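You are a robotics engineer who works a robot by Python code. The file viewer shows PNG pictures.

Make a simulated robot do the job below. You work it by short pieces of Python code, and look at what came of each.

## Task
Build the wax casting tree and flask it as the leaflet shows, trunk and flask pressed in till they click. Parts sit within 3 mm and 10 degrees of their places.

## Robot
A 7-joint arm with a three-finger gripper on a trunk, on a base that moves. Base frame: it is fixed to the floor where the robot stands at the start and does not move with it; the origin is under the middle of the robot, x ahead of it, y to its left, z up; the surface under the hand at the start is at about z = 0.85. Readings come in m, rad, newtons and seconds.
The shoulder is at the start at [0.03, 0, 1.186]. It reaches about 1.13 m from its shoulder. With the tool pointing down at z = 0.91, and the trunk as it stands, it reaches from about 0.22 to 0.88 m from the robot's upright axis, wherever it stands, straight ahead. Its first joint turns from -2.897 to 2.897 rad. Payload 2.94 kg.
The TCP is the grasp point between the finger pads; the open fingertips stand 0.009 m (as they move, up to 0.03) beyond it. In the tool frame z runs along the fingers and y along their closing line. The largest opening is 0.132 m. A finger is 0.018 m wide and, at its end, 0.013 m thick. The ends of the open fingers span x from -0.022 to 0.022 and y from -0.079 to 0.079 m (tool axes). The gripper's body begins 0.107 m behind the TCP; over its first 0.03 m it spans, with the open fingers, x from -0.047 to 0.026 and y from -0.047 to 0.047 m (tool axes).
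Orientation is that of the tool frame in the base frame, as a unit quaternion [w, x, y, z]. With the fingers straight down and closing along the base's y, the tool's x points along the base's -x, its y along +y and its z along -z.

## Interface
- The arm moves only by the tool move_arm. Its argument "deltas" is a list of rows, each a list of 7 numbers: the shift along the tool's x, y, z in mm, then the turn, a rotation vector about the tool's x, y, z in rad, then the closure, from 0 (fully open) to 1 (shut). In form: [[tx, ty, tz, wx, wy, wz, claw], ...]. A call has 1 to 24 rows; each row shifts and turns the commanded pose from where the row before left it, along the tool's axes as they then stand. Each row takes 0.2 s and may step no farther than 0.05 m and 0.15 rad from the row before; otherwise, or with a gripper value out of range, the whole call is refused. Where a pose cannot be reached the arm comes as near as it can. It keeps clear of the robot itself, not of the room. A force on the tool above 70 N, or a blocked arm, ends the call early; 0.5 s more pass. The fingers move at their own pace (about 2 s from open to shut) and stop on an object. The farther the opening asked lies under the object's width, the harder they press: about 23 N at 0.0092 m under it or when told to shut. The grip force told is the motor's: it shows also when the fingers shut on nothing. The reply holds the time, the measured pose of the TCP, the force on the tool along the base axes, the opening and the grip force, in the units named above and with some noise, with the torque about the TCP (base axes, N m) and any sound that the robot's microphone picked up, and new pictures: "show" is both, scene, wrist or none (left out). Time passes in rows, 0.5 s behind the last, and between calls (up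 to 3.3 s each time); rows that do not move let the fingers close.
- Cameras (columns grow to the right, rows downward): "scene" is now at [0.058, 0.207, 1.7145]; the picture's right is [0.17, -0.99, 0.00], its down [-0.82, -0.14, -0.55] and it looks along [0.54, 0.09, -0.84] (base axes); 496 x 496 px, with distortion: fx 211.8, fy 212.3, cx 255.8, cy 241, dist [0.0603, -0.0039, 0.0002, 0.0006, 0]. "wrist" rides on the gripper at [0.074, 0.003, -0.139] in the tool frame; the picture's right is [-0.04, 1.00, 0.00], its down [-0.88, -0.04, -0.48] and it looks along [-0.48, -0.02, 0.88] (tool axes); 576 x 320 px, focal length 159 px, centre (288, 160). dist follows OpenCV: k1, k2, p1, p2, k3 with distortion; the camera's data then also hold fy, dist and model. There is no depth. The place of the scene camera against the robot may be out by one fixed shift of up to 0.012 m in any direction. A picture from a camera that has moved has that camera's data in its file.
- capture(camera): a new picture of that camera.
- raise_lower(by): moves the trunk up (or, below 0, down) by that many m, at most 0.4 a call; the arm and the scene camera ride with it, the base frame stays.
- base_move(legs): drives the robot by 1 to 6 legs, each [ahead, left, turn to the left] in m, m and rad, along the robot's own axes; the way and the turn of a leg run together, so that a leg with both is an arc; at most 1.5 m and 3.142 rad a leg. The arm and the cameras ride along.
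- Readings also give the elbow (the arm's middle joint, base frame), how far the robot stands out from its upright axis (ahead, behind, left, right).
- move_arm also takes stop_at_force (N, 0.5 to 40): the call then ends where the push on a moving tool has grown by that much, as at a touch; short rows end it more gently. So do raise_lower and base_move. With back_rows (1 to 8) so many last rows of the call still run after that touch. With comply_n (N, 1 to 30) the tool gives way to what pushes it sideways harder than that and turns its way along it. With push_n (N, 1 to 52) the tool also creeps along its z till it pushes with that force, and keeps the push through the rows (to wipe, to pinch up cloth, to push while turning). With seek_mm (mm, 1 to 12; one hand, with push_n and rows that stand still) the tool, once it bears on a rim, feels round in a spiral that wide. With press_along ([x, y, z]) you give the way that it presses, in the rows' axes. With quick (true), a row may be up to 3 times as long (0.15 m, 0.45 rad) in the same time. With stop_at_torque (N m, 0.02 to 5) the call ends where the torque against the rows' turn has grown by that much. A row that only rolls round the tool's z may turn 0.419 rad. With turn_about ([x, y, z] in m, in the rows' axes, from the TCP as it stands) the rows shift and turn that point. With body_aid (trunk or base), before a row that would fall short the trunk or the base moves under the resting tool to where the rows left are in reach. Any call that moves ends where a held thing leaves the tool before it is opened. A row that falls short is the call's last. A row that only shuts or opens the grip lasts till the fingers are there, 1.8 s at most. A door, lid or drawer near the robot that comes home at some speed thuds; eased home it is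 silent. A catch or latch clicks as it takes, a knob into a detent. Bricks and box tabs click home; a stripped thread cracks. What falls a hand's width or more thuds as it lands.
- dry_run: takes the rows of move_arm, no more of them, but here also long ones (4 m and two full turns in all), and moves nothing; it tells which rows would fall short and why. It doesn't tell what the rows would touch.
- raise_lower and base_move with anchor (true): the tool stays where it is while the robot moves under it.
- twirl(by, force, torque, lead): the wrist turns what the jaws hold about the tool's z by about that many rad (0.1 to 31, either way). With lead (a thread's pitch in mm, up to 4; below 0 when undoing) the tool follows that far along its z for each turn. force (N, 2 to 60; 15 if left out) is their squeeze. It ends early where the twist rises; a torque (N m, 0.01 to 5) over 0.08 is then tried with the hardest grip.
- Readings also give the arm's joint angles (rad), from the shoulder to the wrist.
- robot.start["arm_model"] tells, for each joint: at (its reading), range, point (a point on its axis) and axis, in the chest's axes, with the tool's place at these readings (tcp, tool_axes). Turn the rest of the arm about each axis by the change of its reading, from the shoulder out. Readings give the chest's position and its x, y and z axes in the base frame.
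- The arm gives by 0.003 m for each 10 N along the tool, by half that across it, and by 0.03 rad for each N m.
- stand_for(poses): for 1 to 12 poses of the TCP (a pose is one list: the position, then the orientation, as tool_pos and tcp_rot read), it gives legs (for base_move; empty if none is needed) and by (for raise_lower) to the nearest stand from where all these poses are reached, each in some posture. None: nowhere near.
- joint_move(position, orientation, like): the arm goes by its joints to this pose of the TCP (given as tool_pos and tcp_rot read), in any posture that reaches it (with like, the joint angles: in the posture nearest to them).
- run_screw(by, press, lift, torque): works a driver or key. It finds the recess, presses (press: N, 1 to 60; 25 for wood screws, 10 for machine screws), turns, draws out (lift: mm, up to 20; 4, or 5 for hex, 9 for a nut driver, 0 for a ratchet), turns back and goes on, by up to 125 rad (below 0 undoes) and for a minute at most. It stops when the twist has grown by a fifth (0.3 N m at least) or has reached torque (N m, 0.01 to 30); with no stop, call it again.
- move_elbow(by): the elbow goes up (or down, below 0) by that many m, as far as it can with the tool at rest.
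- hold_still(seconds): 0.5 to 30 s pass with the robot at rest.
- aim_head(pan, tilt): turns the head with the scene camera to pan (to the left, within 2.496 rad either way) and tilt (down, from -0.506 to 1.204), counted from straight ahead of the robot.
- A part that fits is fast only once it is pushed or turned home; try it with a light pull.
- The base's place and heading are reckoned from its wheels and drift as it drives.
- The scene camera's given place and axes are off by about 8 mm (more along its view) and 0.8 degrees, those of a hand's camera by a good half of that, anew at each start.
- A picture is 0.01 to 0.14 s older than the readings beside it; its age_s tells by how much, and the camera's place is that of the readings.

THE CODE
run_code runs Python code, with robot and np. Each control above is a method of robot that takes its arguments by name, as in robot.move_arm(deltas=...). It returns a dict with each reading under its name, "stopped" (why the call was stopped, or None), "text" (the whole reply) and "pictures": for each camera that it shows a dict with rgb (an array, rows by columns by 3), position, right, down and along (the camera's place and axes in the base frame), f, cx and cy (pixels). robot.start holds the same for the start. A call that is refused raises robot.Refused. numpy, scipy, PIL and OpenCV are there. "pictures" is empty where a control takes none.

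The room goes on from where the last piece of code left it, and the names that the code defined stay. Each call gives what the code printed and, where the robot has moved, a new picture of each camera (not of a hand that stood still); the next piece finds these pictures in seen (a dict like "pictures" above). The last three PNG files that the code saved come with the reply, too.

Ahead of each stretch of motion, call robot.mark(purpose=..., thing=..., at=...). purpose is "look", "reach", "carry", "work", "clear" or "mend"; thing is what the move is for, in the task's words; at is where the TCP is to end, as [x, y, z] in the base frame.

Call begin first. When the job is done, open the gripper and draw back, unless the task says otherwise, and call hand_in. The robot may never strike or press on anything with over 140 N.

Request:
begin()

```text
The code runs in /workdir/runs/start0.
time_s: 0.0
tool_pos: [0.5122, 0.1516, 1.1442]
tcp_rot: [-0.001, 0.0, 1.0, -0.001]
ft_force: [-0.7, -1.0, 1.1]
wrist_torque: [0.0, 0.0, -0.01]
finger_gap: 0.1322
gripper_force: 0.0
joint angles: [-0.304, -0.019, 0.452, 1.689, 0.0, 1.018, 0.304]
elbow: [0.1501, 0.0374, 1.5952]
trunk travel left (down, up): [-0.25, 0.29]
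robot x, y, heading: [0.0027, -0.0018, 0.002]
stands out: [0.572, 0.27, 0.288, 0.27]
chest position: [0.0046, 0.0027, 1.1842]
chest axes: [[1.0, 0.0, -0.0036], [0.0, 1.0, -0.0019], [0.0036, 0.0019, 1.0]]
head pan, tilt: [0.166, 0.986]
at 0 s; pictures: scene, wrist
```

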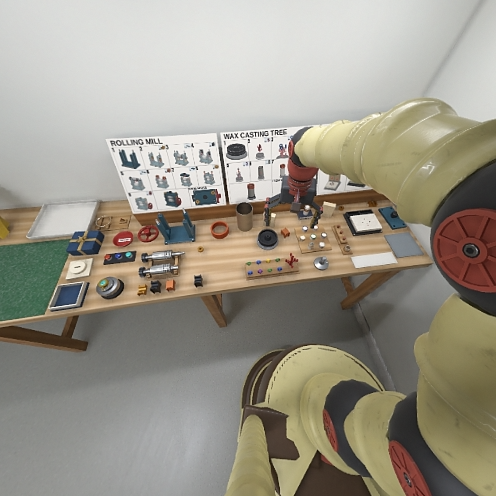

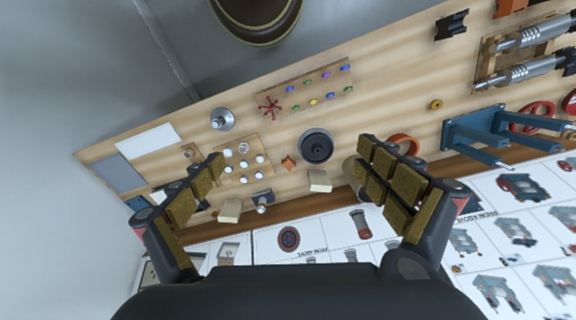

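```python
from PIL import Image
import cv2, json
print(robot.start.keys())
print(robot.start['arm_model'])
for k,p in robot.start['pictures'].items():
    print(k,{a:b for a,b in p.items() if a!='rgb'})
def crop(p,box,s,name):
    im=Image.fromarray(np.asarray(p['rgb'] if isinstance(p,dict) else p).astype(np.uint8)).crop(box)
    im=im.resize((int(im.width*s),int(im.height*s)),Image.BICUBIC); im.save(name)
S0=robot.start['pictures']['scene'];W0=robot.start['pictures']['wrist']
crop(S0,(200,110,400,300),5,'a.png')
crop(W0,(170,40,420,280),4,'b.png')
```

```text
dict_keys(['stopped', 'text', 'time_s', 'tool_pos', 'tcp_rot', 'ft_force', 'wrist_torque', 'finger_gap', 'gripper_force', 'joint angles', 'elbow', 'trunk travel left (down, up)', 'robot x, y, heading', 'stands out', 'chest position', 'chest axes', 'head pan, tilt', 'pictures', 'arm_model'])
{'at': [-0.30404, -0.01972, 0.45256, 1.68913, 0.00017, 1.01683, 0.30404], 'range': [[-2.86234, 2.86234], [-1.46608, 2.05949], [-0.45379, 1.65806], [0.03491, 2.56563], [-2.86234, 2.86234], [-2.00713, 2.00713], [-3.00197, 3.00197]], 'point': [[0.0264, -0.0019, -0.1768], [0.0257, -0.0023, 0.0012], [0.0207, -0.004, 0.2247], [0.1456, 0.035, 0.4108], [0.2738, 0.0753, 0.3775], [0.5025, 0.1472, 0.2315], [0.5029, 0.1474, 0.1615]], 'axis': [[0.0036, 0.0019, -1.0], [-0.2995, 0.9541, 0.0008], [-0.2995, 0.9541, 0.0008], [-0.2995, 0.9541, 0.0008], [0.8146, 0.2561, -0.5204], [-0.2994, 0.9541, 0.0008], [0.0061, 0.0028, -1.0]], 'slides': [False, False, False, False, False, False, False], 'tcp': [0.5041, 0.1479, -0.0365], 'tool_axes': [[-1.0, -0.0001, -0.0061], [-0.0001, 1.0, 0.0028], [0.0061, 0.0028, -1.0]]}
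scene {'position': array([0.058 , 0.207 , 1.7145]), 'right': array([ 0.1654, -0.9862,  0.0013]), 'down': array([-0.8245, -0.139 , -0.5485]), 'along': array([ 0.5411,  0.0897, -0.8362]), 'f': 211.8, 'cx': 255.8, 'cy': 241.0, 'fy': 212.3, 'dist': array([ 0.0603, -0.0039,  0.0002,  0.0006,  0.    ]), 'model': 'radial', 'age_s': 0.027}
wrist {'position': array([0.4386, 0.1567, 1.2827]), 'right': array([ 4.320e-02,  9.991e-01, -1.000e-04]), 'down': array([ 0.8792, -0.038 ,  0.475 ]), 'along': array([ 0.4745, -0.0206, -0.88  ]), 'f': 159.1, 'cx': 288.0, 'cy': 160.0, 'age_s': 0.031}
at 0 s; pictures: a.png, b.png
```

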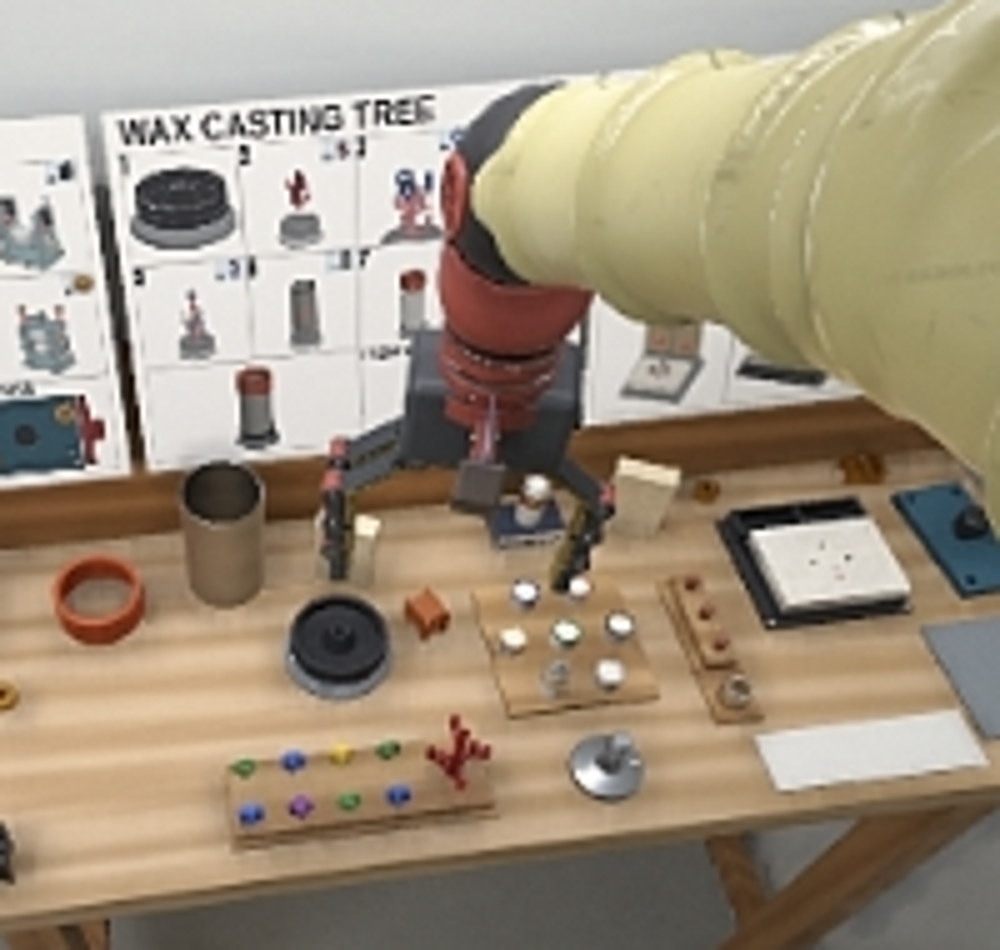

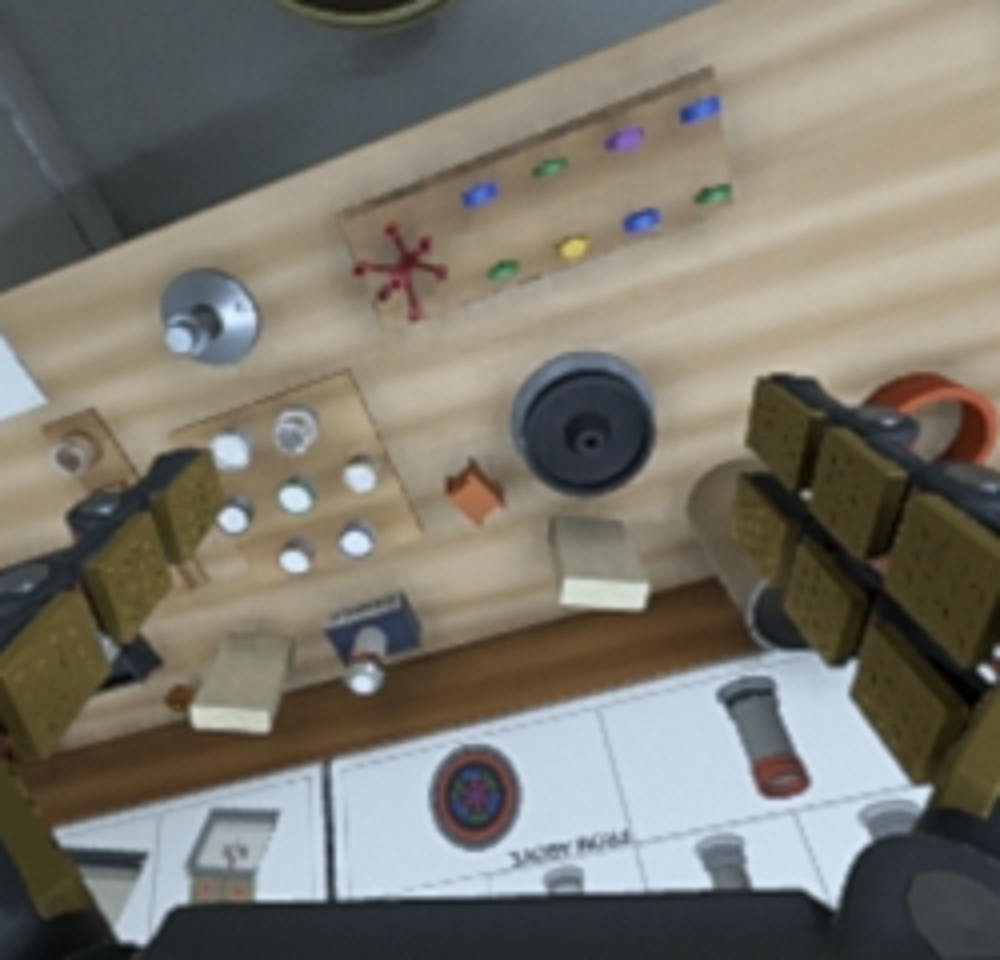

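```python
from scipy.spatial.transform import Rotation as Rot
def ray(p,u,v):
    fx=p['f'];fy=p.get('fy',fx)
    if 'dist' in p:
        K=np.array([[fx,0,p['cx']],[0,fy,p['cy']],[0,0,1]])
        x,y=cv2.undistortPoints(np.array([[[u,v]]],float),K,np.array(p['dist'],float))[0,0]
    else: x,y=(u-p['cx'])/fx,(v-p['cy'])/fy
    d=x*np.array(p['right'])+y*np.array(p['down'])+np.array(p['along'])
    return np.array(p['position']),d/np.linalg.norm(d)
def onz(p,u,v,z):
    o,d=ray(p,u,v);return o+d*(z-o[2])/d[2]
def proj(p,X):
    X=np.atleast_2d(X)-np.array(p['position'])
    c=np.stack([X@p['right'],X@p['down'],X@p['along']],1)
    x=c[:,0]/c[:,2];y=c[:,1]/c[:,2]
    if 'dist' in p:
        k1,k2,p1,p2,k3=p['dist'];r2=x*x+y*y;f=1+k1*r2+k2*r2**2+k3*r2**3
        x,y=x*f+2*p1*x*y+p2*(r2+2*x*x),y*f+p1*(r2+2*y*y)+2*p2*x*y
    return np.stack([p['cx']+p['f']*x,p['cy']+p.get('fy',p['f'])*y],1)
def tri(obs):
    A=np.zeros((3,3));b=np.zeros(3);rs=[]
    for p,u,v in obs:
        o,d=ray(p,u,v);M=np.eye(3)-np.outer(d,d);A+=M;b+=M@o;rs.append((o,M))
    X=np.linalg.solve(A,b)
    return X,[round(float(np.linalg.norm(M@(X-o)))*1000,1) for o,M in rs]
np.set_printoptions(precision=4,suppress=True,linewidth=150)
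sa=lambda x,y:(S0,200+x/5-.5,110+y/5-.5)
wb=lambda x,y:(W0,170+x/4-.5,40+y/4-.5)
for n,a,b in [('base hole',(338,633),(590,441)),('yellow',(341,754),(572,247)),('purple',(301,805),(625,140)),('blueL',(250,814),(700,110)),('greenL',(243,767),(714,195)),('greenR',(388,749),(503,270)),('blueR',(398,795),(479,195)),('orange',(427,607),(474,494)),('lf flask',(254,378),(781,778))]:
    print(n,tri([sa(*a),wb(*b)]))
for n,a in [('edge1',(0,915)),('edge2',(980,790)),('flask',(225,580)),('collar',(100,610)),('lf bl',(146,470)),('base',(338,655))]:
    print(n,onz(*sa(*a),0.85))
crop(S0,(215,122,315,212),10,'a.png')
```

```text
base hole (array([0.6433, 0.2413, 0.8576]), [9.3, 9.3])
yellow (array([0.4999, 0.2198, 0.8856]), [7.9, 7.9])
purple (array([0.4453, 0.2471, 0.8856]), [7.8, 7.8])
blueL (array([0.4331, 0.2897, 0.8763]), [8.1, 8.1])
greenL (array([0.4778, 0.3047, 0.872 ]), [8.3, 8.3])
greenR (array([0.5089, 0.179 , 0.8934]), [8.3, 8.3])
blueR (array([0.4673, 0.1661, 0.8926]), [7.9, 7.9])
orange (array([0.6358, 0.1589, 0.936 ]), [10.8, 10.8])
lf flask (array([0.8751, 0.3713, 0.9639]), [0.6, 0.6])
edge1 [0.3248 0.4895 0.85  ]
edge2 [ 0.5824 -0.3307  0.85  ]
flask [0.7012 0.3725 0.85  ]
collar [0.6432 0.4888 0.85  ]
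lf bl [0.8355 0.4876 0.85  ]
base [0.6295 0.2458 0.85  ]
at 0 s; pictures: a.png
```

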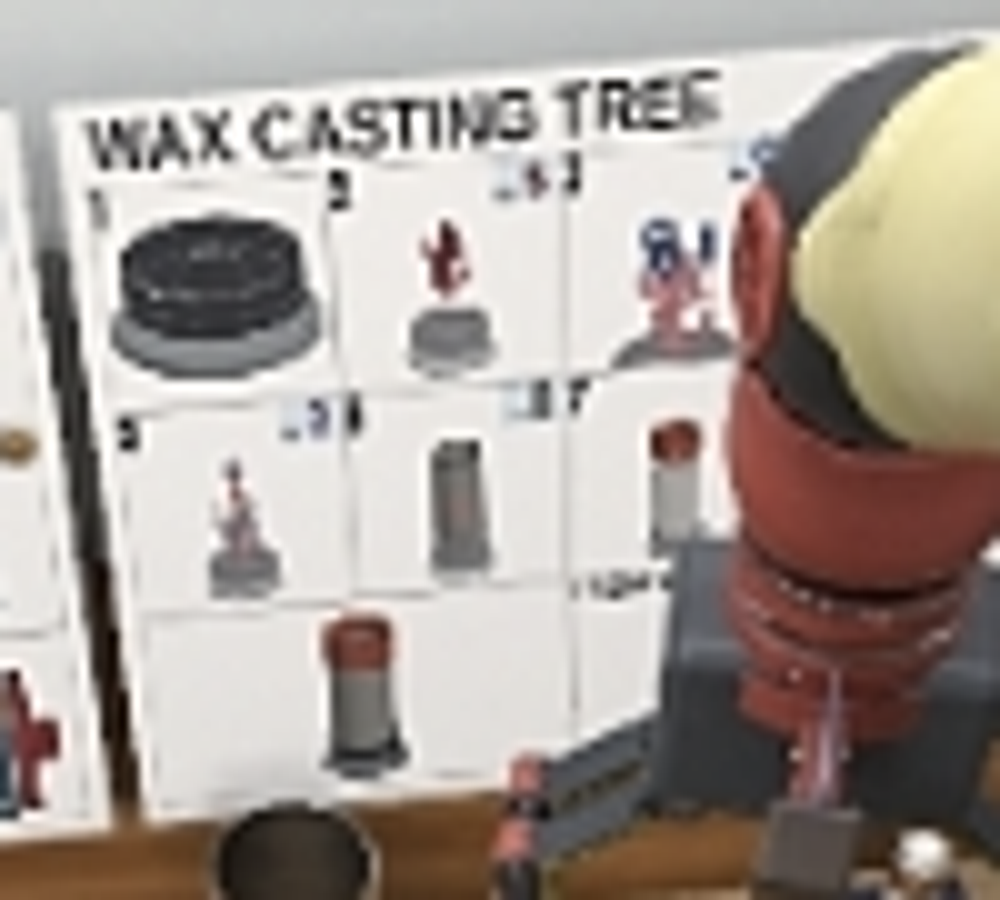

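```python
def pl(a,b):
    n=np.cross(ray(*a)[1],ray(*b)[1]);return n/np.linalg.norm(n)
n1=pl(sa(103,113),sa(146,470)); n2=pl((S0,106,138),(S0,137,213))
up=np.cross(n1,n2);up/=np.linalg.norm(up);up*=np.sign(up[2]);print(up)
TH=0.304
eF=np.array([np.cos(TH),np.sin(TH),0]);eL=np.array([-np.sin(TH),np.cos(TH),0]);eZ=np.array([0,0,1.])
up=np.cross(n1,eL);up/=np.linalg.norm(up);up*=np.sign(up[2]);print(up)
for a in [(0,548),(300,518),(800,462)]:
    X=onz(*sa(*a),0.85);print('ledge foot',X,X@eF,X@eL)
for a in [(100,742),(450,635),(715,577)]:
    X=onz(*wb(*a),0.85);print('ledge foot w',X,X@eF,X@eL)
print(tri([sa(590,425),wb(327,762)]))
crop(S0,(0,110,250,330),4,'a.png')
crop(W0,(0,0,576,320),2.5,'b.png')
```

```text
[0.3688 0.0994 0.9242]
[0.7732 0.2426 0.5859]
ledge foot [0.7029 0.6114 0.85  ] 0.8536865507287063 0.37300139041326036
ledge foot [0.7959 0.3097 0.85  ] 0.8520685787980067 0.05723042907606878
ledge foot [ 0.9625 -0.2159  0.85  ] 0.8537848336407855 -0.49412535310883426
ledge foot w [ 0.9485 -0.2365  0.85  ] 0.8342464711124457 -0.5095941881357758
ledge foot w [0.8252 0.1186 0.85  ] 0.8228839708419806 -0.13384980685740247
ledge foot w [0.7713 0.345  0.85  ] 0.8391840129325311 0.09828800515951411
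(array([0.872 , 0.0264, 0.9477]), [7.2, 7.2])
at 0 s; pictures: a.png, b.png
```

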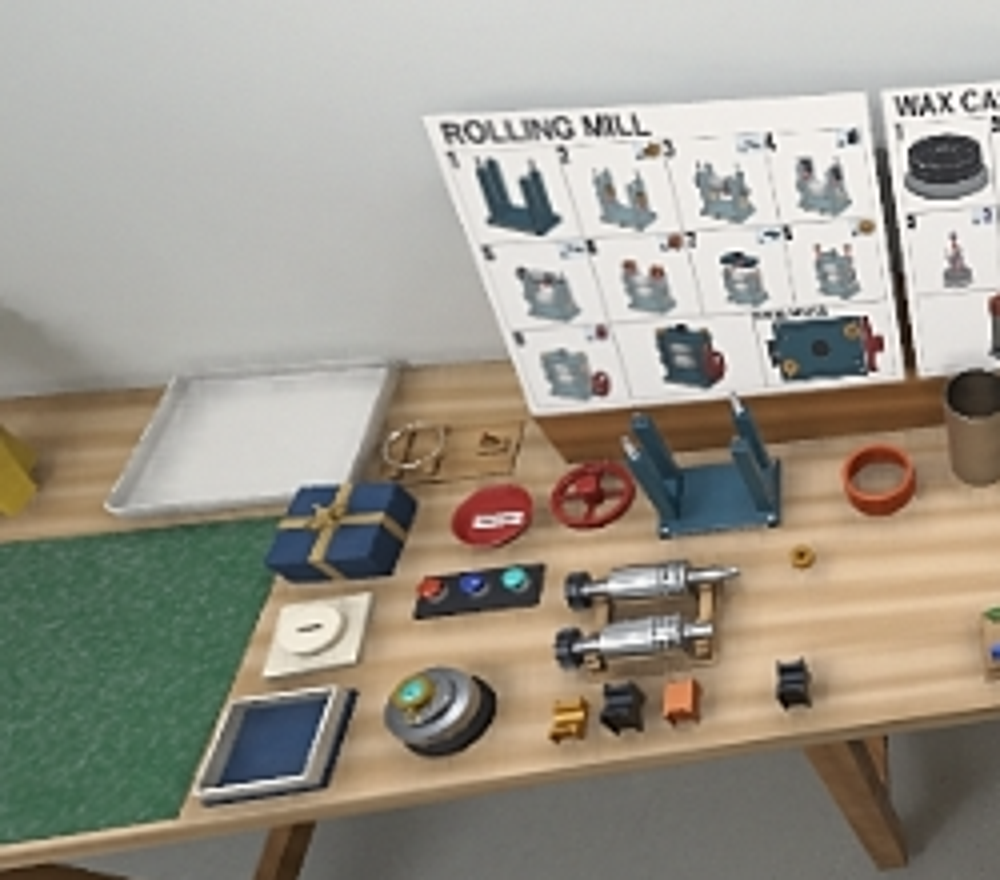

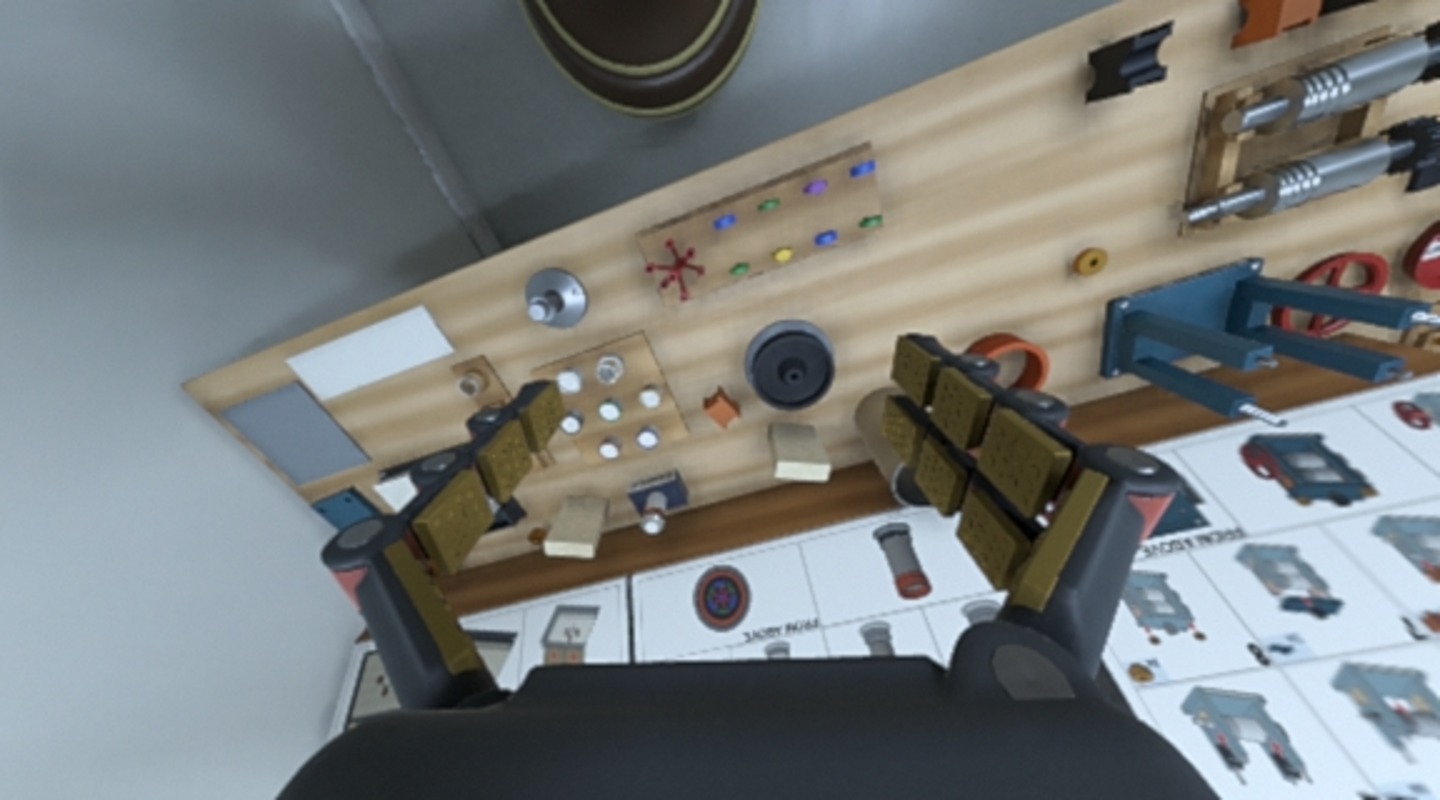

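```python
def onplane(p,u,v,P0,n):
    o,d=ray(p,u,v);return o+d*((P0-o)@n)/(d@n)
B=onplane(*sa(146,470),eF*0.85,eF);print(B,B@eL)
tl=np.radians(21);lup=eF*np.sin(tl)+eZ*np.cos(tl);ln=-eF*np.cos(tl)+eZ*np.sin(tl)
for a in [(103,113),(590,425),(415,200),(300,200),(200,320),(305,310)]:
    X=onplane(*sa(*a),B,ln);print(a,X,X@eF,X@eL)
def Rq(q): return Rot.from_quat([q[1],q[2],q[3],q[0]]).as_matrix()
def qR(R):
    q=Rot.from_matrix(R).as_quat();return [q[3],q[0],q[1],q[2]]
RD=np.diag([-1.,1,-1])
def Rz(a): return Rot.from_rotvec([0,0,a]).as_matrix()
def Ry(a): return Rot.from_rotvec([0,a,0]).as_matrix()
def Rx(a): return Rot.from_rotvec([a,0,0]).as_matrix()
def ori(yaw,pitch=0): return Rz(yaw)@Ry(-pitch)@RD   # pitch>0: fingers point ahead
st={'p':np.array(robot.start['tool_pos']),'R':Rq(robot.start['tcp_rot']),'c':0.0}
last=robot.start
def mkrows(way,step=0.03,rstep=0.12,ease=True):
    # way: list of (p,R,claw)
    p,R,c=st['p'].copy(),st['R'].copy(),st['c'];rows=[];poses=[]
    for (p1,R1,c1) in way:
        p1=p.copy() if p1 is None else np.array(p1,float);R1=R.copy() if R1 is None else R1;c1=c if c1 is None else c1
        w=Rot.from_matrix(R.T@R1).as_rotvec()
        n=int(max(1,np.ceil(np.linalg.norm(p1-p)/step-1e-6),np.ceil(np.linalg.norm(w)/rstep-1e-6)))
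        p0,R0=p.copy(),R.copy()
        for i in range(1,n+1):
            pn=p0+(p1-p0)*i/n;Rn=R0@Rot.from_rotvec(w*i/n).as_matrix()
            rows.append([float(x) for x in list(R.T@(pn-p)*1000)+list(w/n)+[c1]])
            p,R=pn,Rn;poses.append((p,R,c1))
        c=c1
    return rows,poses
def brief(r):
    print({k:r[k] for k in ['time_s','tool_pos','tcp_rot','ft_force','wrist_torque','finger_gap','gripper_force','stopped'] if k in r})
    for k in r:
        if k not in robot.start: print('  ',k,':',r[k])
def go(way,step=0.03,rstep=0.12,extra=0,show='none',**kw):
    global last
    rows,poses=mkrows(way,step,rstep)
    for i in range(extra): rows.append([0]*6+[rows[-1][6]]);poses.append(poses[-1])
    for i in range(0,len(rows),24):
        r=robot.move_arm(deltas=rows[i:i+24],show=show if i+24>=len(rows) else 'none',**kw);last=r
        p,R,c=poses[min(i+23,len(rows)-1)]
        st.update(p=p,R=R,c=c)
        if r['stopped']:
            st.update(p=np.array(r['tool_pos']),R=Rq(r['tcp_rot']));break
    brief(r);return r
Rc=Rq(robot.start['tcp_rot'])
print(Rc.T@(W0['position']-st['p']),Rc.T@W0['right'],Rc.T@W0['down'],Rc.T@W0['along'])
camT=Rc.T@(W0['position']-st['p'])
C=eF*0.905+eL*0.0+eZ*1.07
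R1=ori(TH,np.radians(35))
cam=C-0.25*(eF*np.sin(np.radians(62))-eZ*np.cos(np.radians(62)))
p1=cam-R1@camT;print(cam,p1,(p1-B)@ln)
rows,_=mkrows([(p1,R1,0)]);print(robot.dry_run(deltas=rows)['text'])
```

```text
[0.7478 0.4559 0.9475] 0.2111803540751058
(103, 113) [0.8546 0.4842 1.2351] 0.9604123537913865 0.20620744993872406
(590, 425) [0.881  0.0302 0.9466] 0.8496582164103225 -0.23492869084307222
(415, 200) [0.9027 0.2312 1.1572] 0.9305073078186089 -0.04961646360064541
(300, 200) [0.8755 0.3275 1.1647] 0.9334016405531333 0.050440015892619115
(200, 320) [0.8155 0.4078 1.0781] 0.900129077814191 0.1449686701669988
(305, 310) [0.8442 0.3165 1.0784] 0.9002713183975402 0.04928539764661638
[ 0.0739  0.0048 -0.1384] [-0.0432  0.9991 -0.002 ] [-0.8782 -0.039  -0.4767] [-0.4763 -0.0188  0.8791]
[0.6529 0.2048 1.1874] [0.7878 0.2421 1.1164] 0.08468380674571485
every row is in reach
at 0 s; pictures: scene, wrist
```

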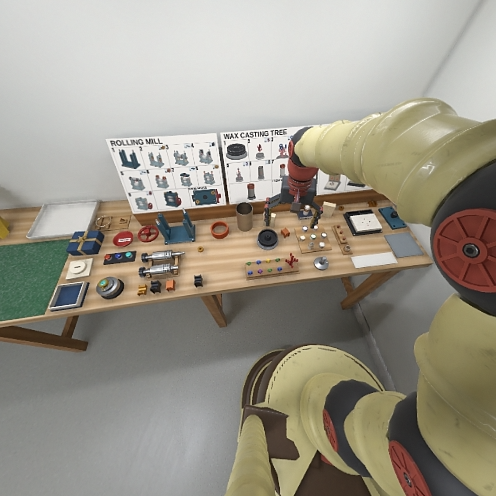

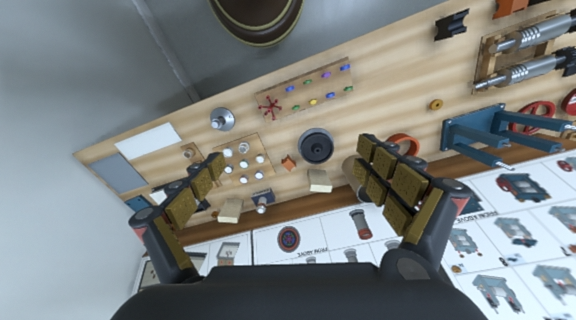

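```python
PICS={'W0':W0}
def keep(name,r):
    p=dict(r['pictures']['wrist']);p['tp']=np.array(r['tool_pos']);p['tR']=Rq(r['tcp_rot']);p['cp']=st['p'].copy();p['cR']=st['R'].copy();p['q']=r['joint angles'];p['gap']=r['finger_gap'];PICS[name]=p;return p
keep('W0',robot.start)
B0=B-eL*(B@eL)
R1=ori(TH,np.radians(40))
cam=B0+eL*(-0.07)+lup*0.21+ln*0.25
p1=cam-R1@camT;print(cam,p1,(p1-B)@ln)
robot.mark(purpose='look',thing='leaflet',at=[float(x) for x in p1])
r=go([(p1,R1,0)],show='both');W1=keep('W1',r)
im=Image.fromarray(W1['rgb']).rotate(180);im.resize((1728,960),Image.BICUBIC).save('a.png')
print(r['joint angles'],r['chest position'])
```

```text
[0.6811 0.1403 1.2331] [0.8214 0.1793 1.1746] 0.09316926413220576
{'time_s': 2.7, 'tool_pos': [0.8228, 0.1814, 1.1724], 'tcp_rot': [0.337, -0.142, 0.93, 0.051], 'ft_force': [0.4, -0.2, -0.7], 'wrist_torque': [-0.02, -0.01, -0.02], 'finger_gap': 0.1322, 'gripper_force': 0.1, 'stopped': None}
   joints allow a turn about the tool's z of : [3.142, -2.793]
[-0.202, 0.291, 0.461, 1.295, 0.166, 0.401, -0.229] [0.0078, 0.0028, 1.186]
at 3 s; pictures: scene, wrist, a.png
```

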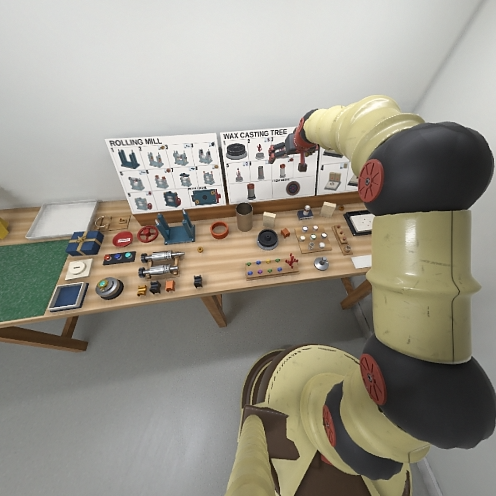

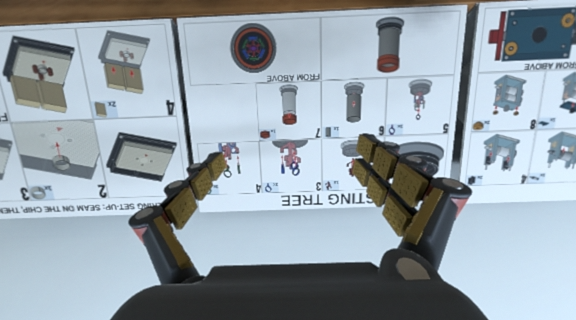

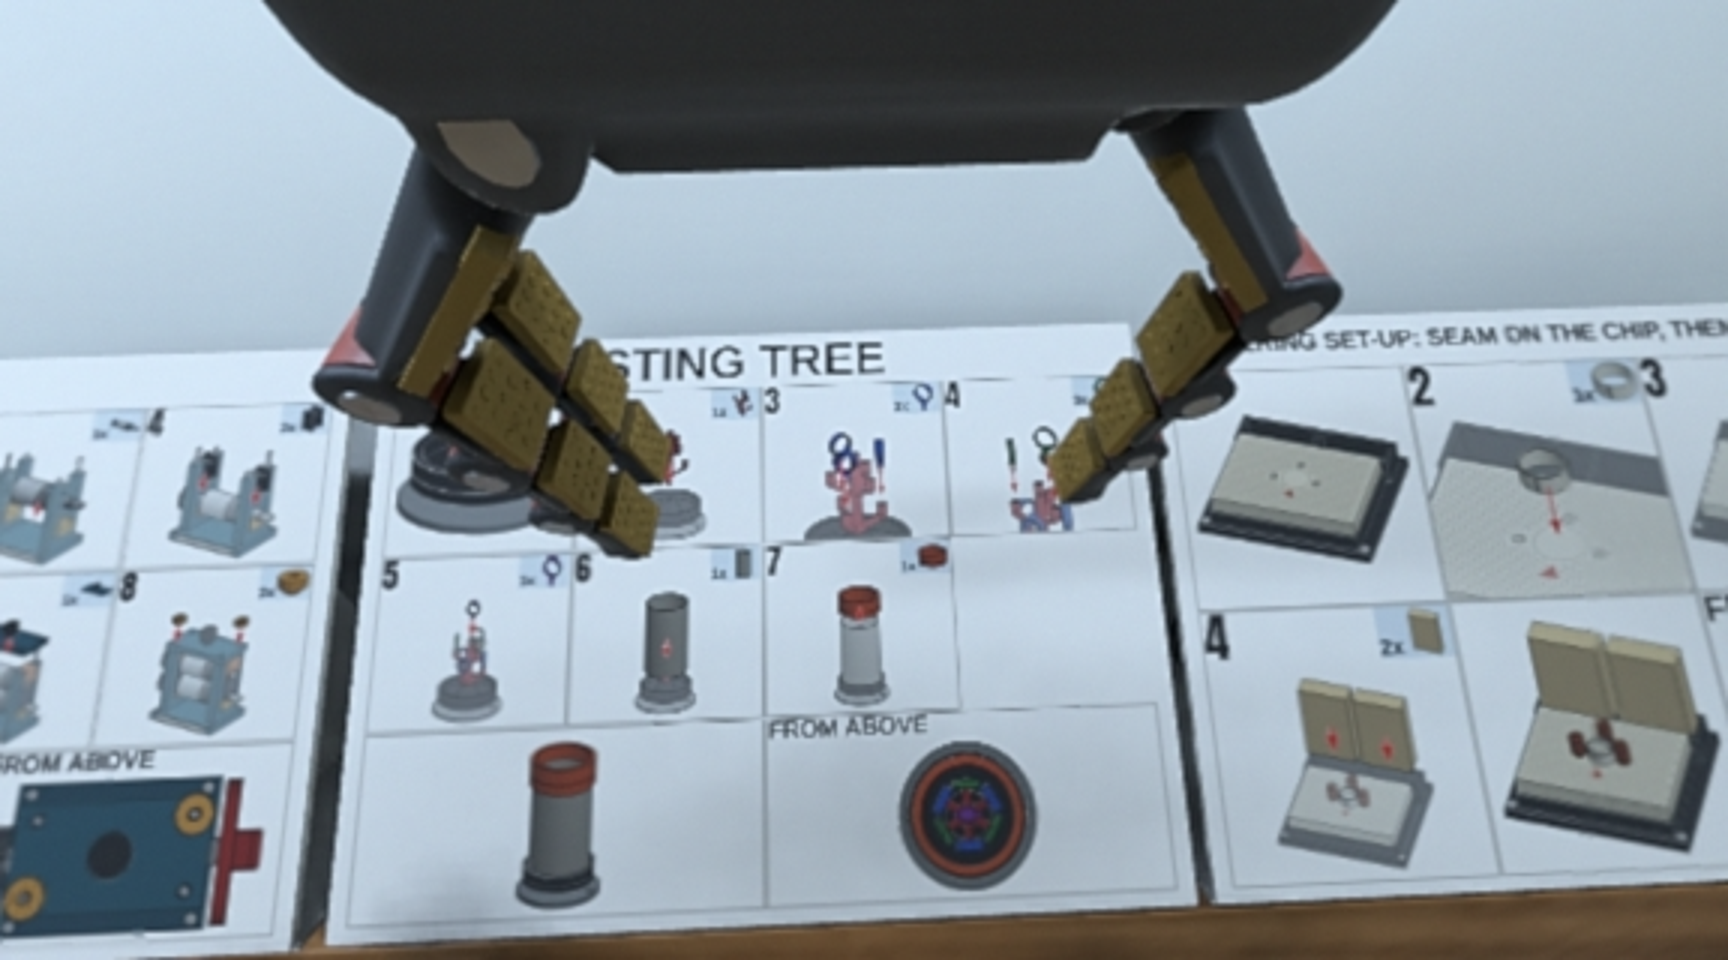

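```python
def avgcap(cam='wrist',n=6):
    rs=[robot.capture(camera=cam) for i in range(n)]
    ps=[r['pictures'][cam] for r in rs]
    p=dict(ps[-1]);p['rgb']=np.mean([q['rgb'].astype(np.float32) for q in ps],0)
    for k in ['position','right','down','along']: p[k]=np.mean([q[k] for q in ps],0)
    p['rs']=[{k:v for k,v in r.items() if k!='pictures'} for r in rs]
    p['poss']=np.array([q['position'] for q in ps])
    return p
A=avgcap(n=8)
print(A['rs'][0]['text']);print(A['poss'])
def zoom(p,box,s,name,rot=False,gam=1.0):
    a=np.asarray(p['rgb'],np.float32)[box[1]:box[3],box[0]:box[2]]
    a=cv2.resize(a,None,fx=s,fy=s,interpolation=cv2.INTER_LANCZOS4)
    a=255*(np.clip(a,0,255)/255)**gam
    if rot:a=a[::-1,::-1]
    Image.fromarray(a.astype(np.uint8)).save(name)
zoom(A,(222,15,286,80),14,'a.png',True,0.7)
zoom(A,(190,130,380,200),8,'b.png',True)
zoom(A,(250,10,460,140),7,'c.png',True)
```

```text
taken
[[0.6824 0.141  1.2318]
 [0.6824 0.141  1.2318]
 [0.6824 0.141  1.2318]
 [0.6824 0.141  1.2318]
 [0.6824 0.141  1.2318]
 [0.6824 0.141  1.2318]
 [0.6824 0.141  1.2318]
 [0.6824 0.141  1.2318]]
at 3 s; pictures: a.png, b.png, c.png
```

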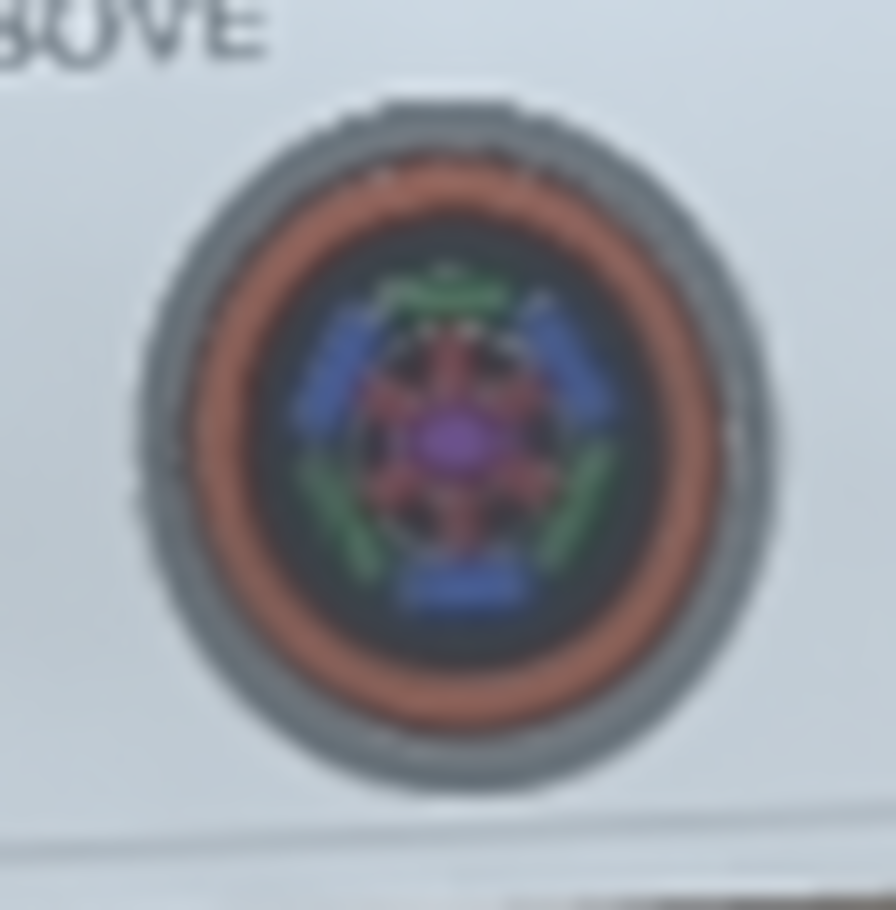

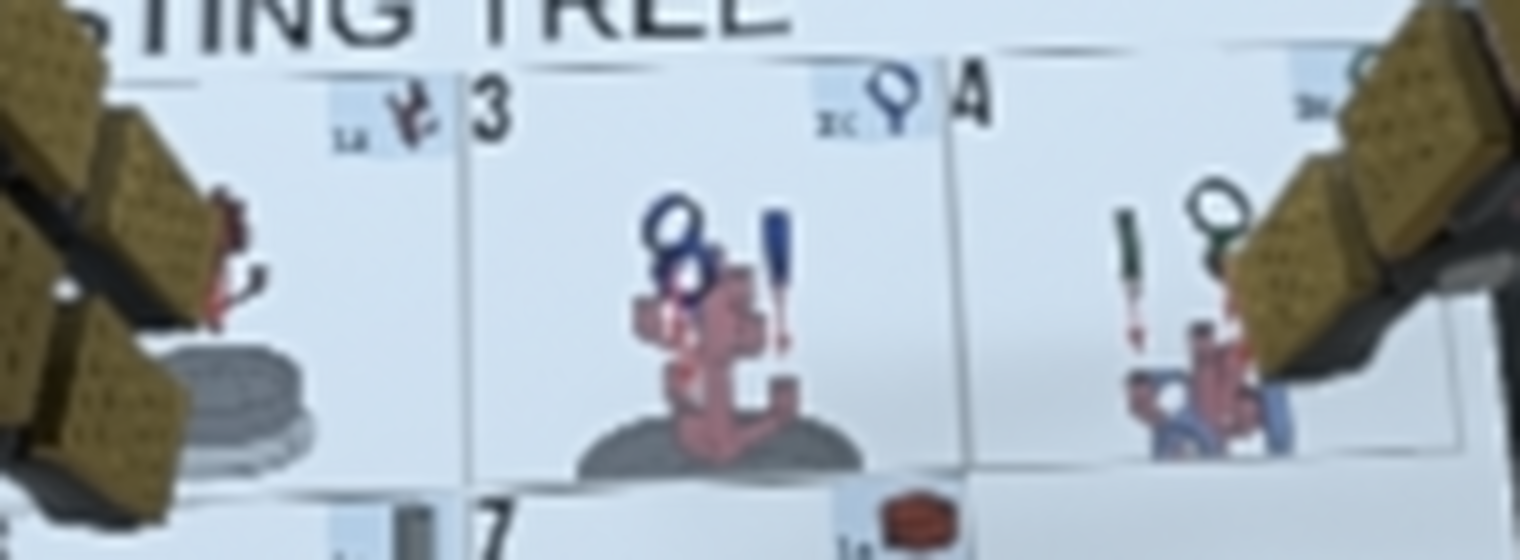

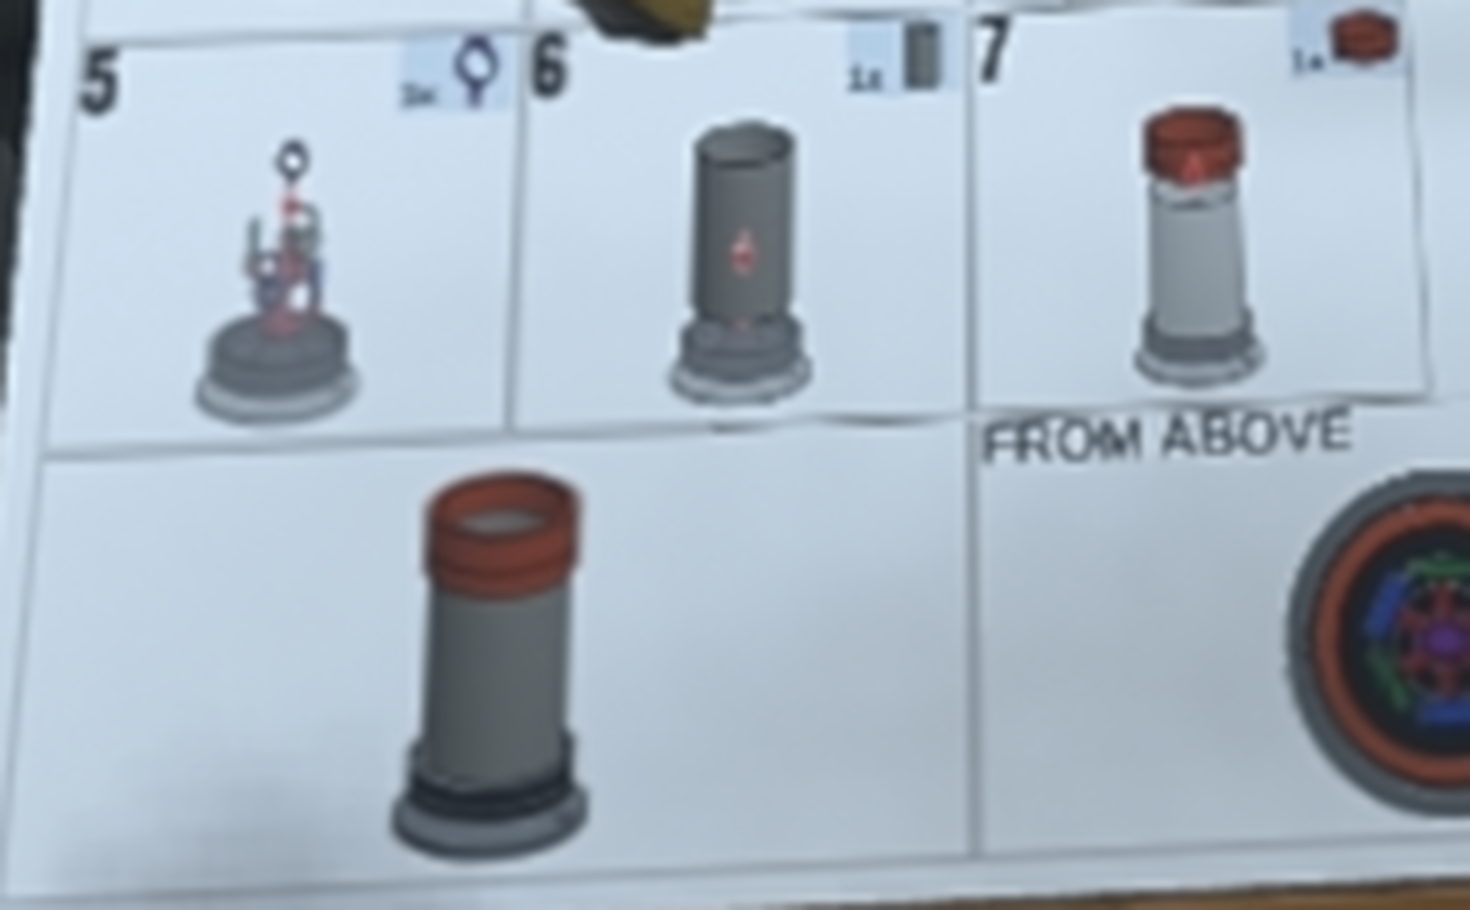

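```python
print(W1['position'],A['position'],W1['along'],A['along'])
def FL(F,L,z): return eF*F+eL*L+eZ*z
def toFL(X): X=np.asarray(X);return np.stack([X@eF,X@eL,X@eZ],-1)
def mark(purpose,thing,at): robot.mark(purpose=purpose,thing=thing,at=[float(x) for x in at])
def snap(name,n=5):
    p=avgcap(n=n);r=last
    p['tp']=np.array(r['tool_pos']);p['tR']=Rq(r['tcp_rot']);p['cp']=st['p'].copy();p['cR']=st['R'].copy();p['q']=r['joint angles'];p['gap']=r['finger_gap'];p['r']={k:v for k,v in r.items() if k!='pictures'};PICS[name]=p;return p
p1=FL(0.60,0.03,1.0)
mark('reach','trunk',p1)
r=go([(p1,ori(TH),0)],show='wrist');W2=snap('W2')
print(r['pictures']['wrist']['position'],W2['position'],st['p'])
print(r['text'])
zoom(W2,(160,0,420,220),5,'a.png')
```

```text
[0.6824 0.141  1.2318] [0.6824 0.141  1.2318] [ 0.8923  0.2568 -0.3713] [ 0.8923  0.2568 -0.3713]
{'time_s': 6.2, 'tool_pos': [0.5636, 0.2092, 0.999], 'tcp_rot': [-0.001, -0.15, 0.989, 0.002], 'ft_force': [-0.6, 1.1, 0.4], 'wrist_torque': [-0.05, 0.0, 0.01], 'finger_gap': 0.1322, 'gripper_force': 0.1, 'stopped': None}
   joints allow a turn about the tool's z of : [2.793, -2.967]
[0.4919 0.1912 1.1382] [0.4919 0.1912 1.1382] [0.5635 0.2082 1.    ]
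time_s: 6.2
tool_pos: [0.5636, 0.2092, 0.999]
tcp_rot: [-0.001, -0.15, 0.989, 0.002]
ft_force: [-0.6, 1.1, 0.4]
wrist_torque: [-0.05, 0.0, 0.01]
finger_gap: 0.1322
gripper_force: 0.1
joint angles: [-0.37, 0.248, 0.541, 1.557, 0.007, 0.791, 0.063]
elbow: [0.2546, 0.0902, 1.5276]
joints allow a turn about the tool's z of: [2.793, -2.967]
trunk travel left (down, up): [-0.25, 0.29]
robot x, y, heading: [0.0027, -0.0018, 0.002]
stands out: [0.627, 0.27, 0.299, 0.27]
chest position: [0.0065, 0.0032, 1.1853]
chest axes: [[1.0, 0.0, -0.0044], [0.0, 1.0, -0.0024], [0.0044, 0.0024, 1.0]]
head pan, tilt: [0.166, 0.986]
at 6 s; pictures: scene, wrist, a.png
```

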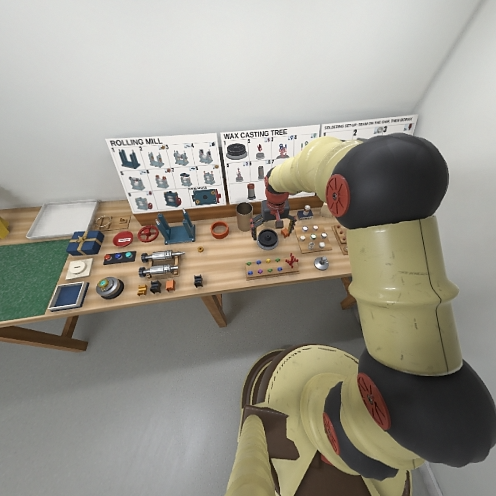

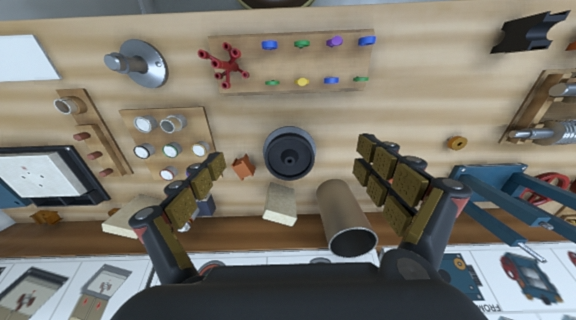

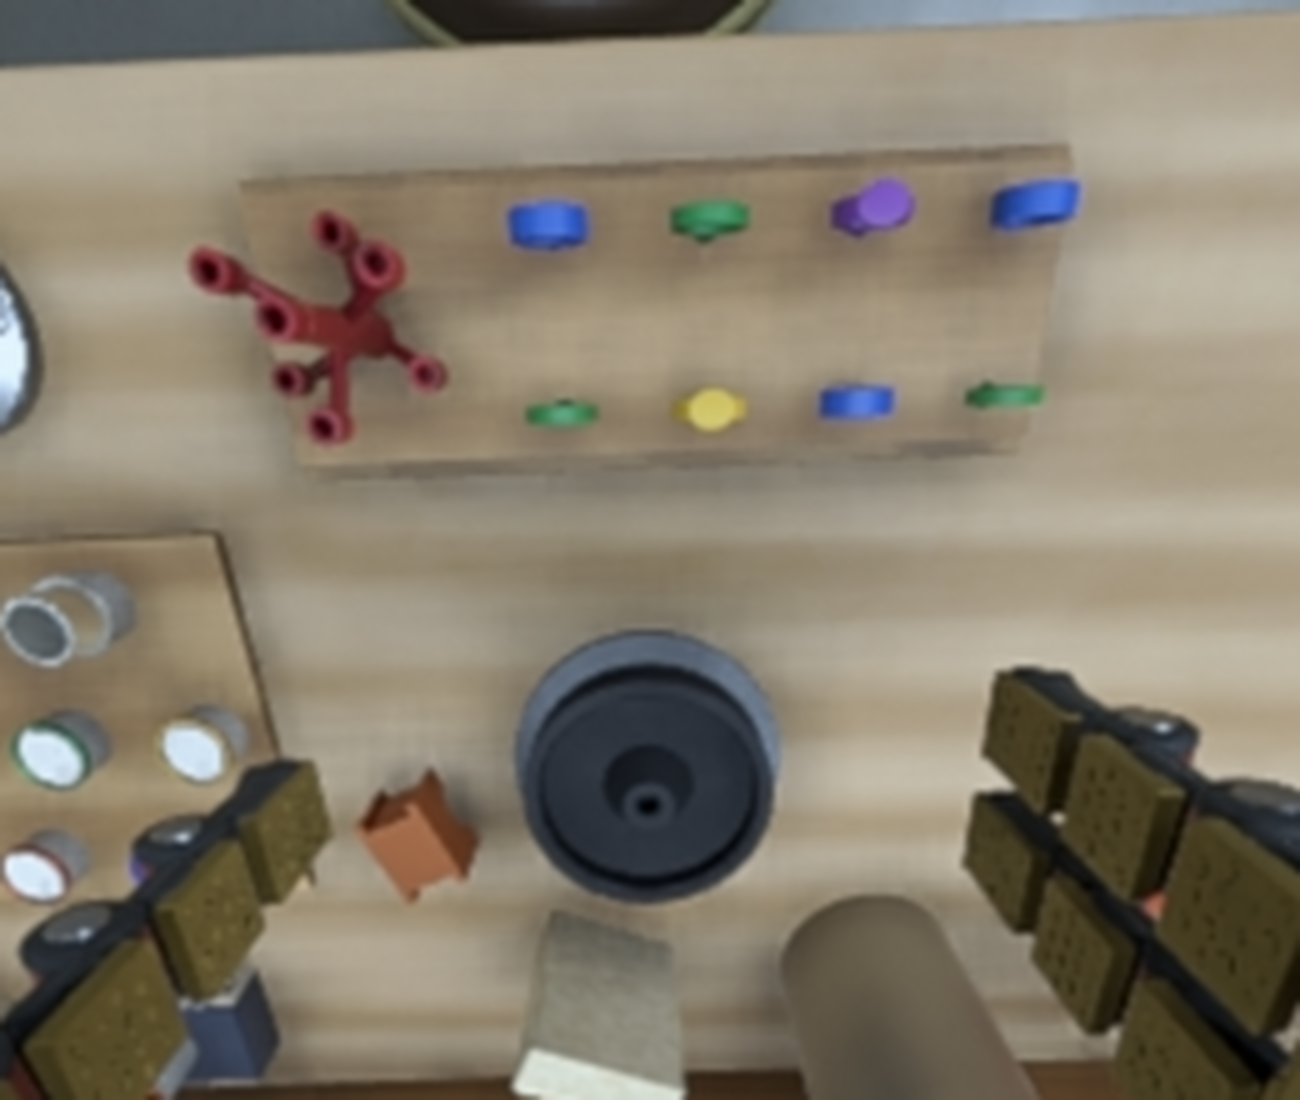

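```python
def Z(p,box,s): return lambda x,y:(p,box[0]+x/s-.5,box[1]+y/s-.5)
w2=Z(W2,(160,0),5)
for n,a,b in [('hole',(647,805),(590,441)),('yellow',(711,409),(572,247)),('purple',(885,202),(628,138)),('blue1',(548,222),(479,195)),('green1',(562,413),(503,270)),('up1',(212,269),(361,269)),('up2',(378,265),(425,244)),('up3',(329,427),(415,314)),('lo1',(334,230),(392,230)),('lo2',(428,373),(441,272)),('lo3',(291,379),(384,295))]:
    X,e=tri([w2(*a),wb(*b)]);print(n,toFL(X),e)
zoom(W0,(250,85,290,125),20,'a.png')
zoom(W2,(192,36,256,100),14,'b.png')
zoom(W2,(256,120,322,186),14,'c.png',gam=0.6)
```

```text
hole [0.6718 0.0316 0.8706] [0.4, 0.4]
yellow [0.5361 0.0537 0.8964] [1.1, 1.1]
purple [0.493  0.0953 0.9022] [0.9, 0.9]
blue1 [0.4922 0.0127 0.8901] [1.5, 1.5]
green1 [0.5362 0.012  0.8855] [1.3, 1.3]
up1 [ 0.5024 -0.06    0.9238] [1.0, 1.0]
up2 [ 0.5028 -0.0229  0.9221] [0.6, 0.6]
up3 [ 0.5356 -0.0424  0.9201] [0.9, 0.9]
lo1 [ 0.4921 -0.0408  0.8927] [1.2, 1.2]
lo2 [ 0.5245 -0.0238  0.8862] [0.9, 0.9]
lo3 [ 0.5244 -0.0607  0.8902] [1.0, 1.0]
at 6 s; pictures: a.png, b.png, c.png
```

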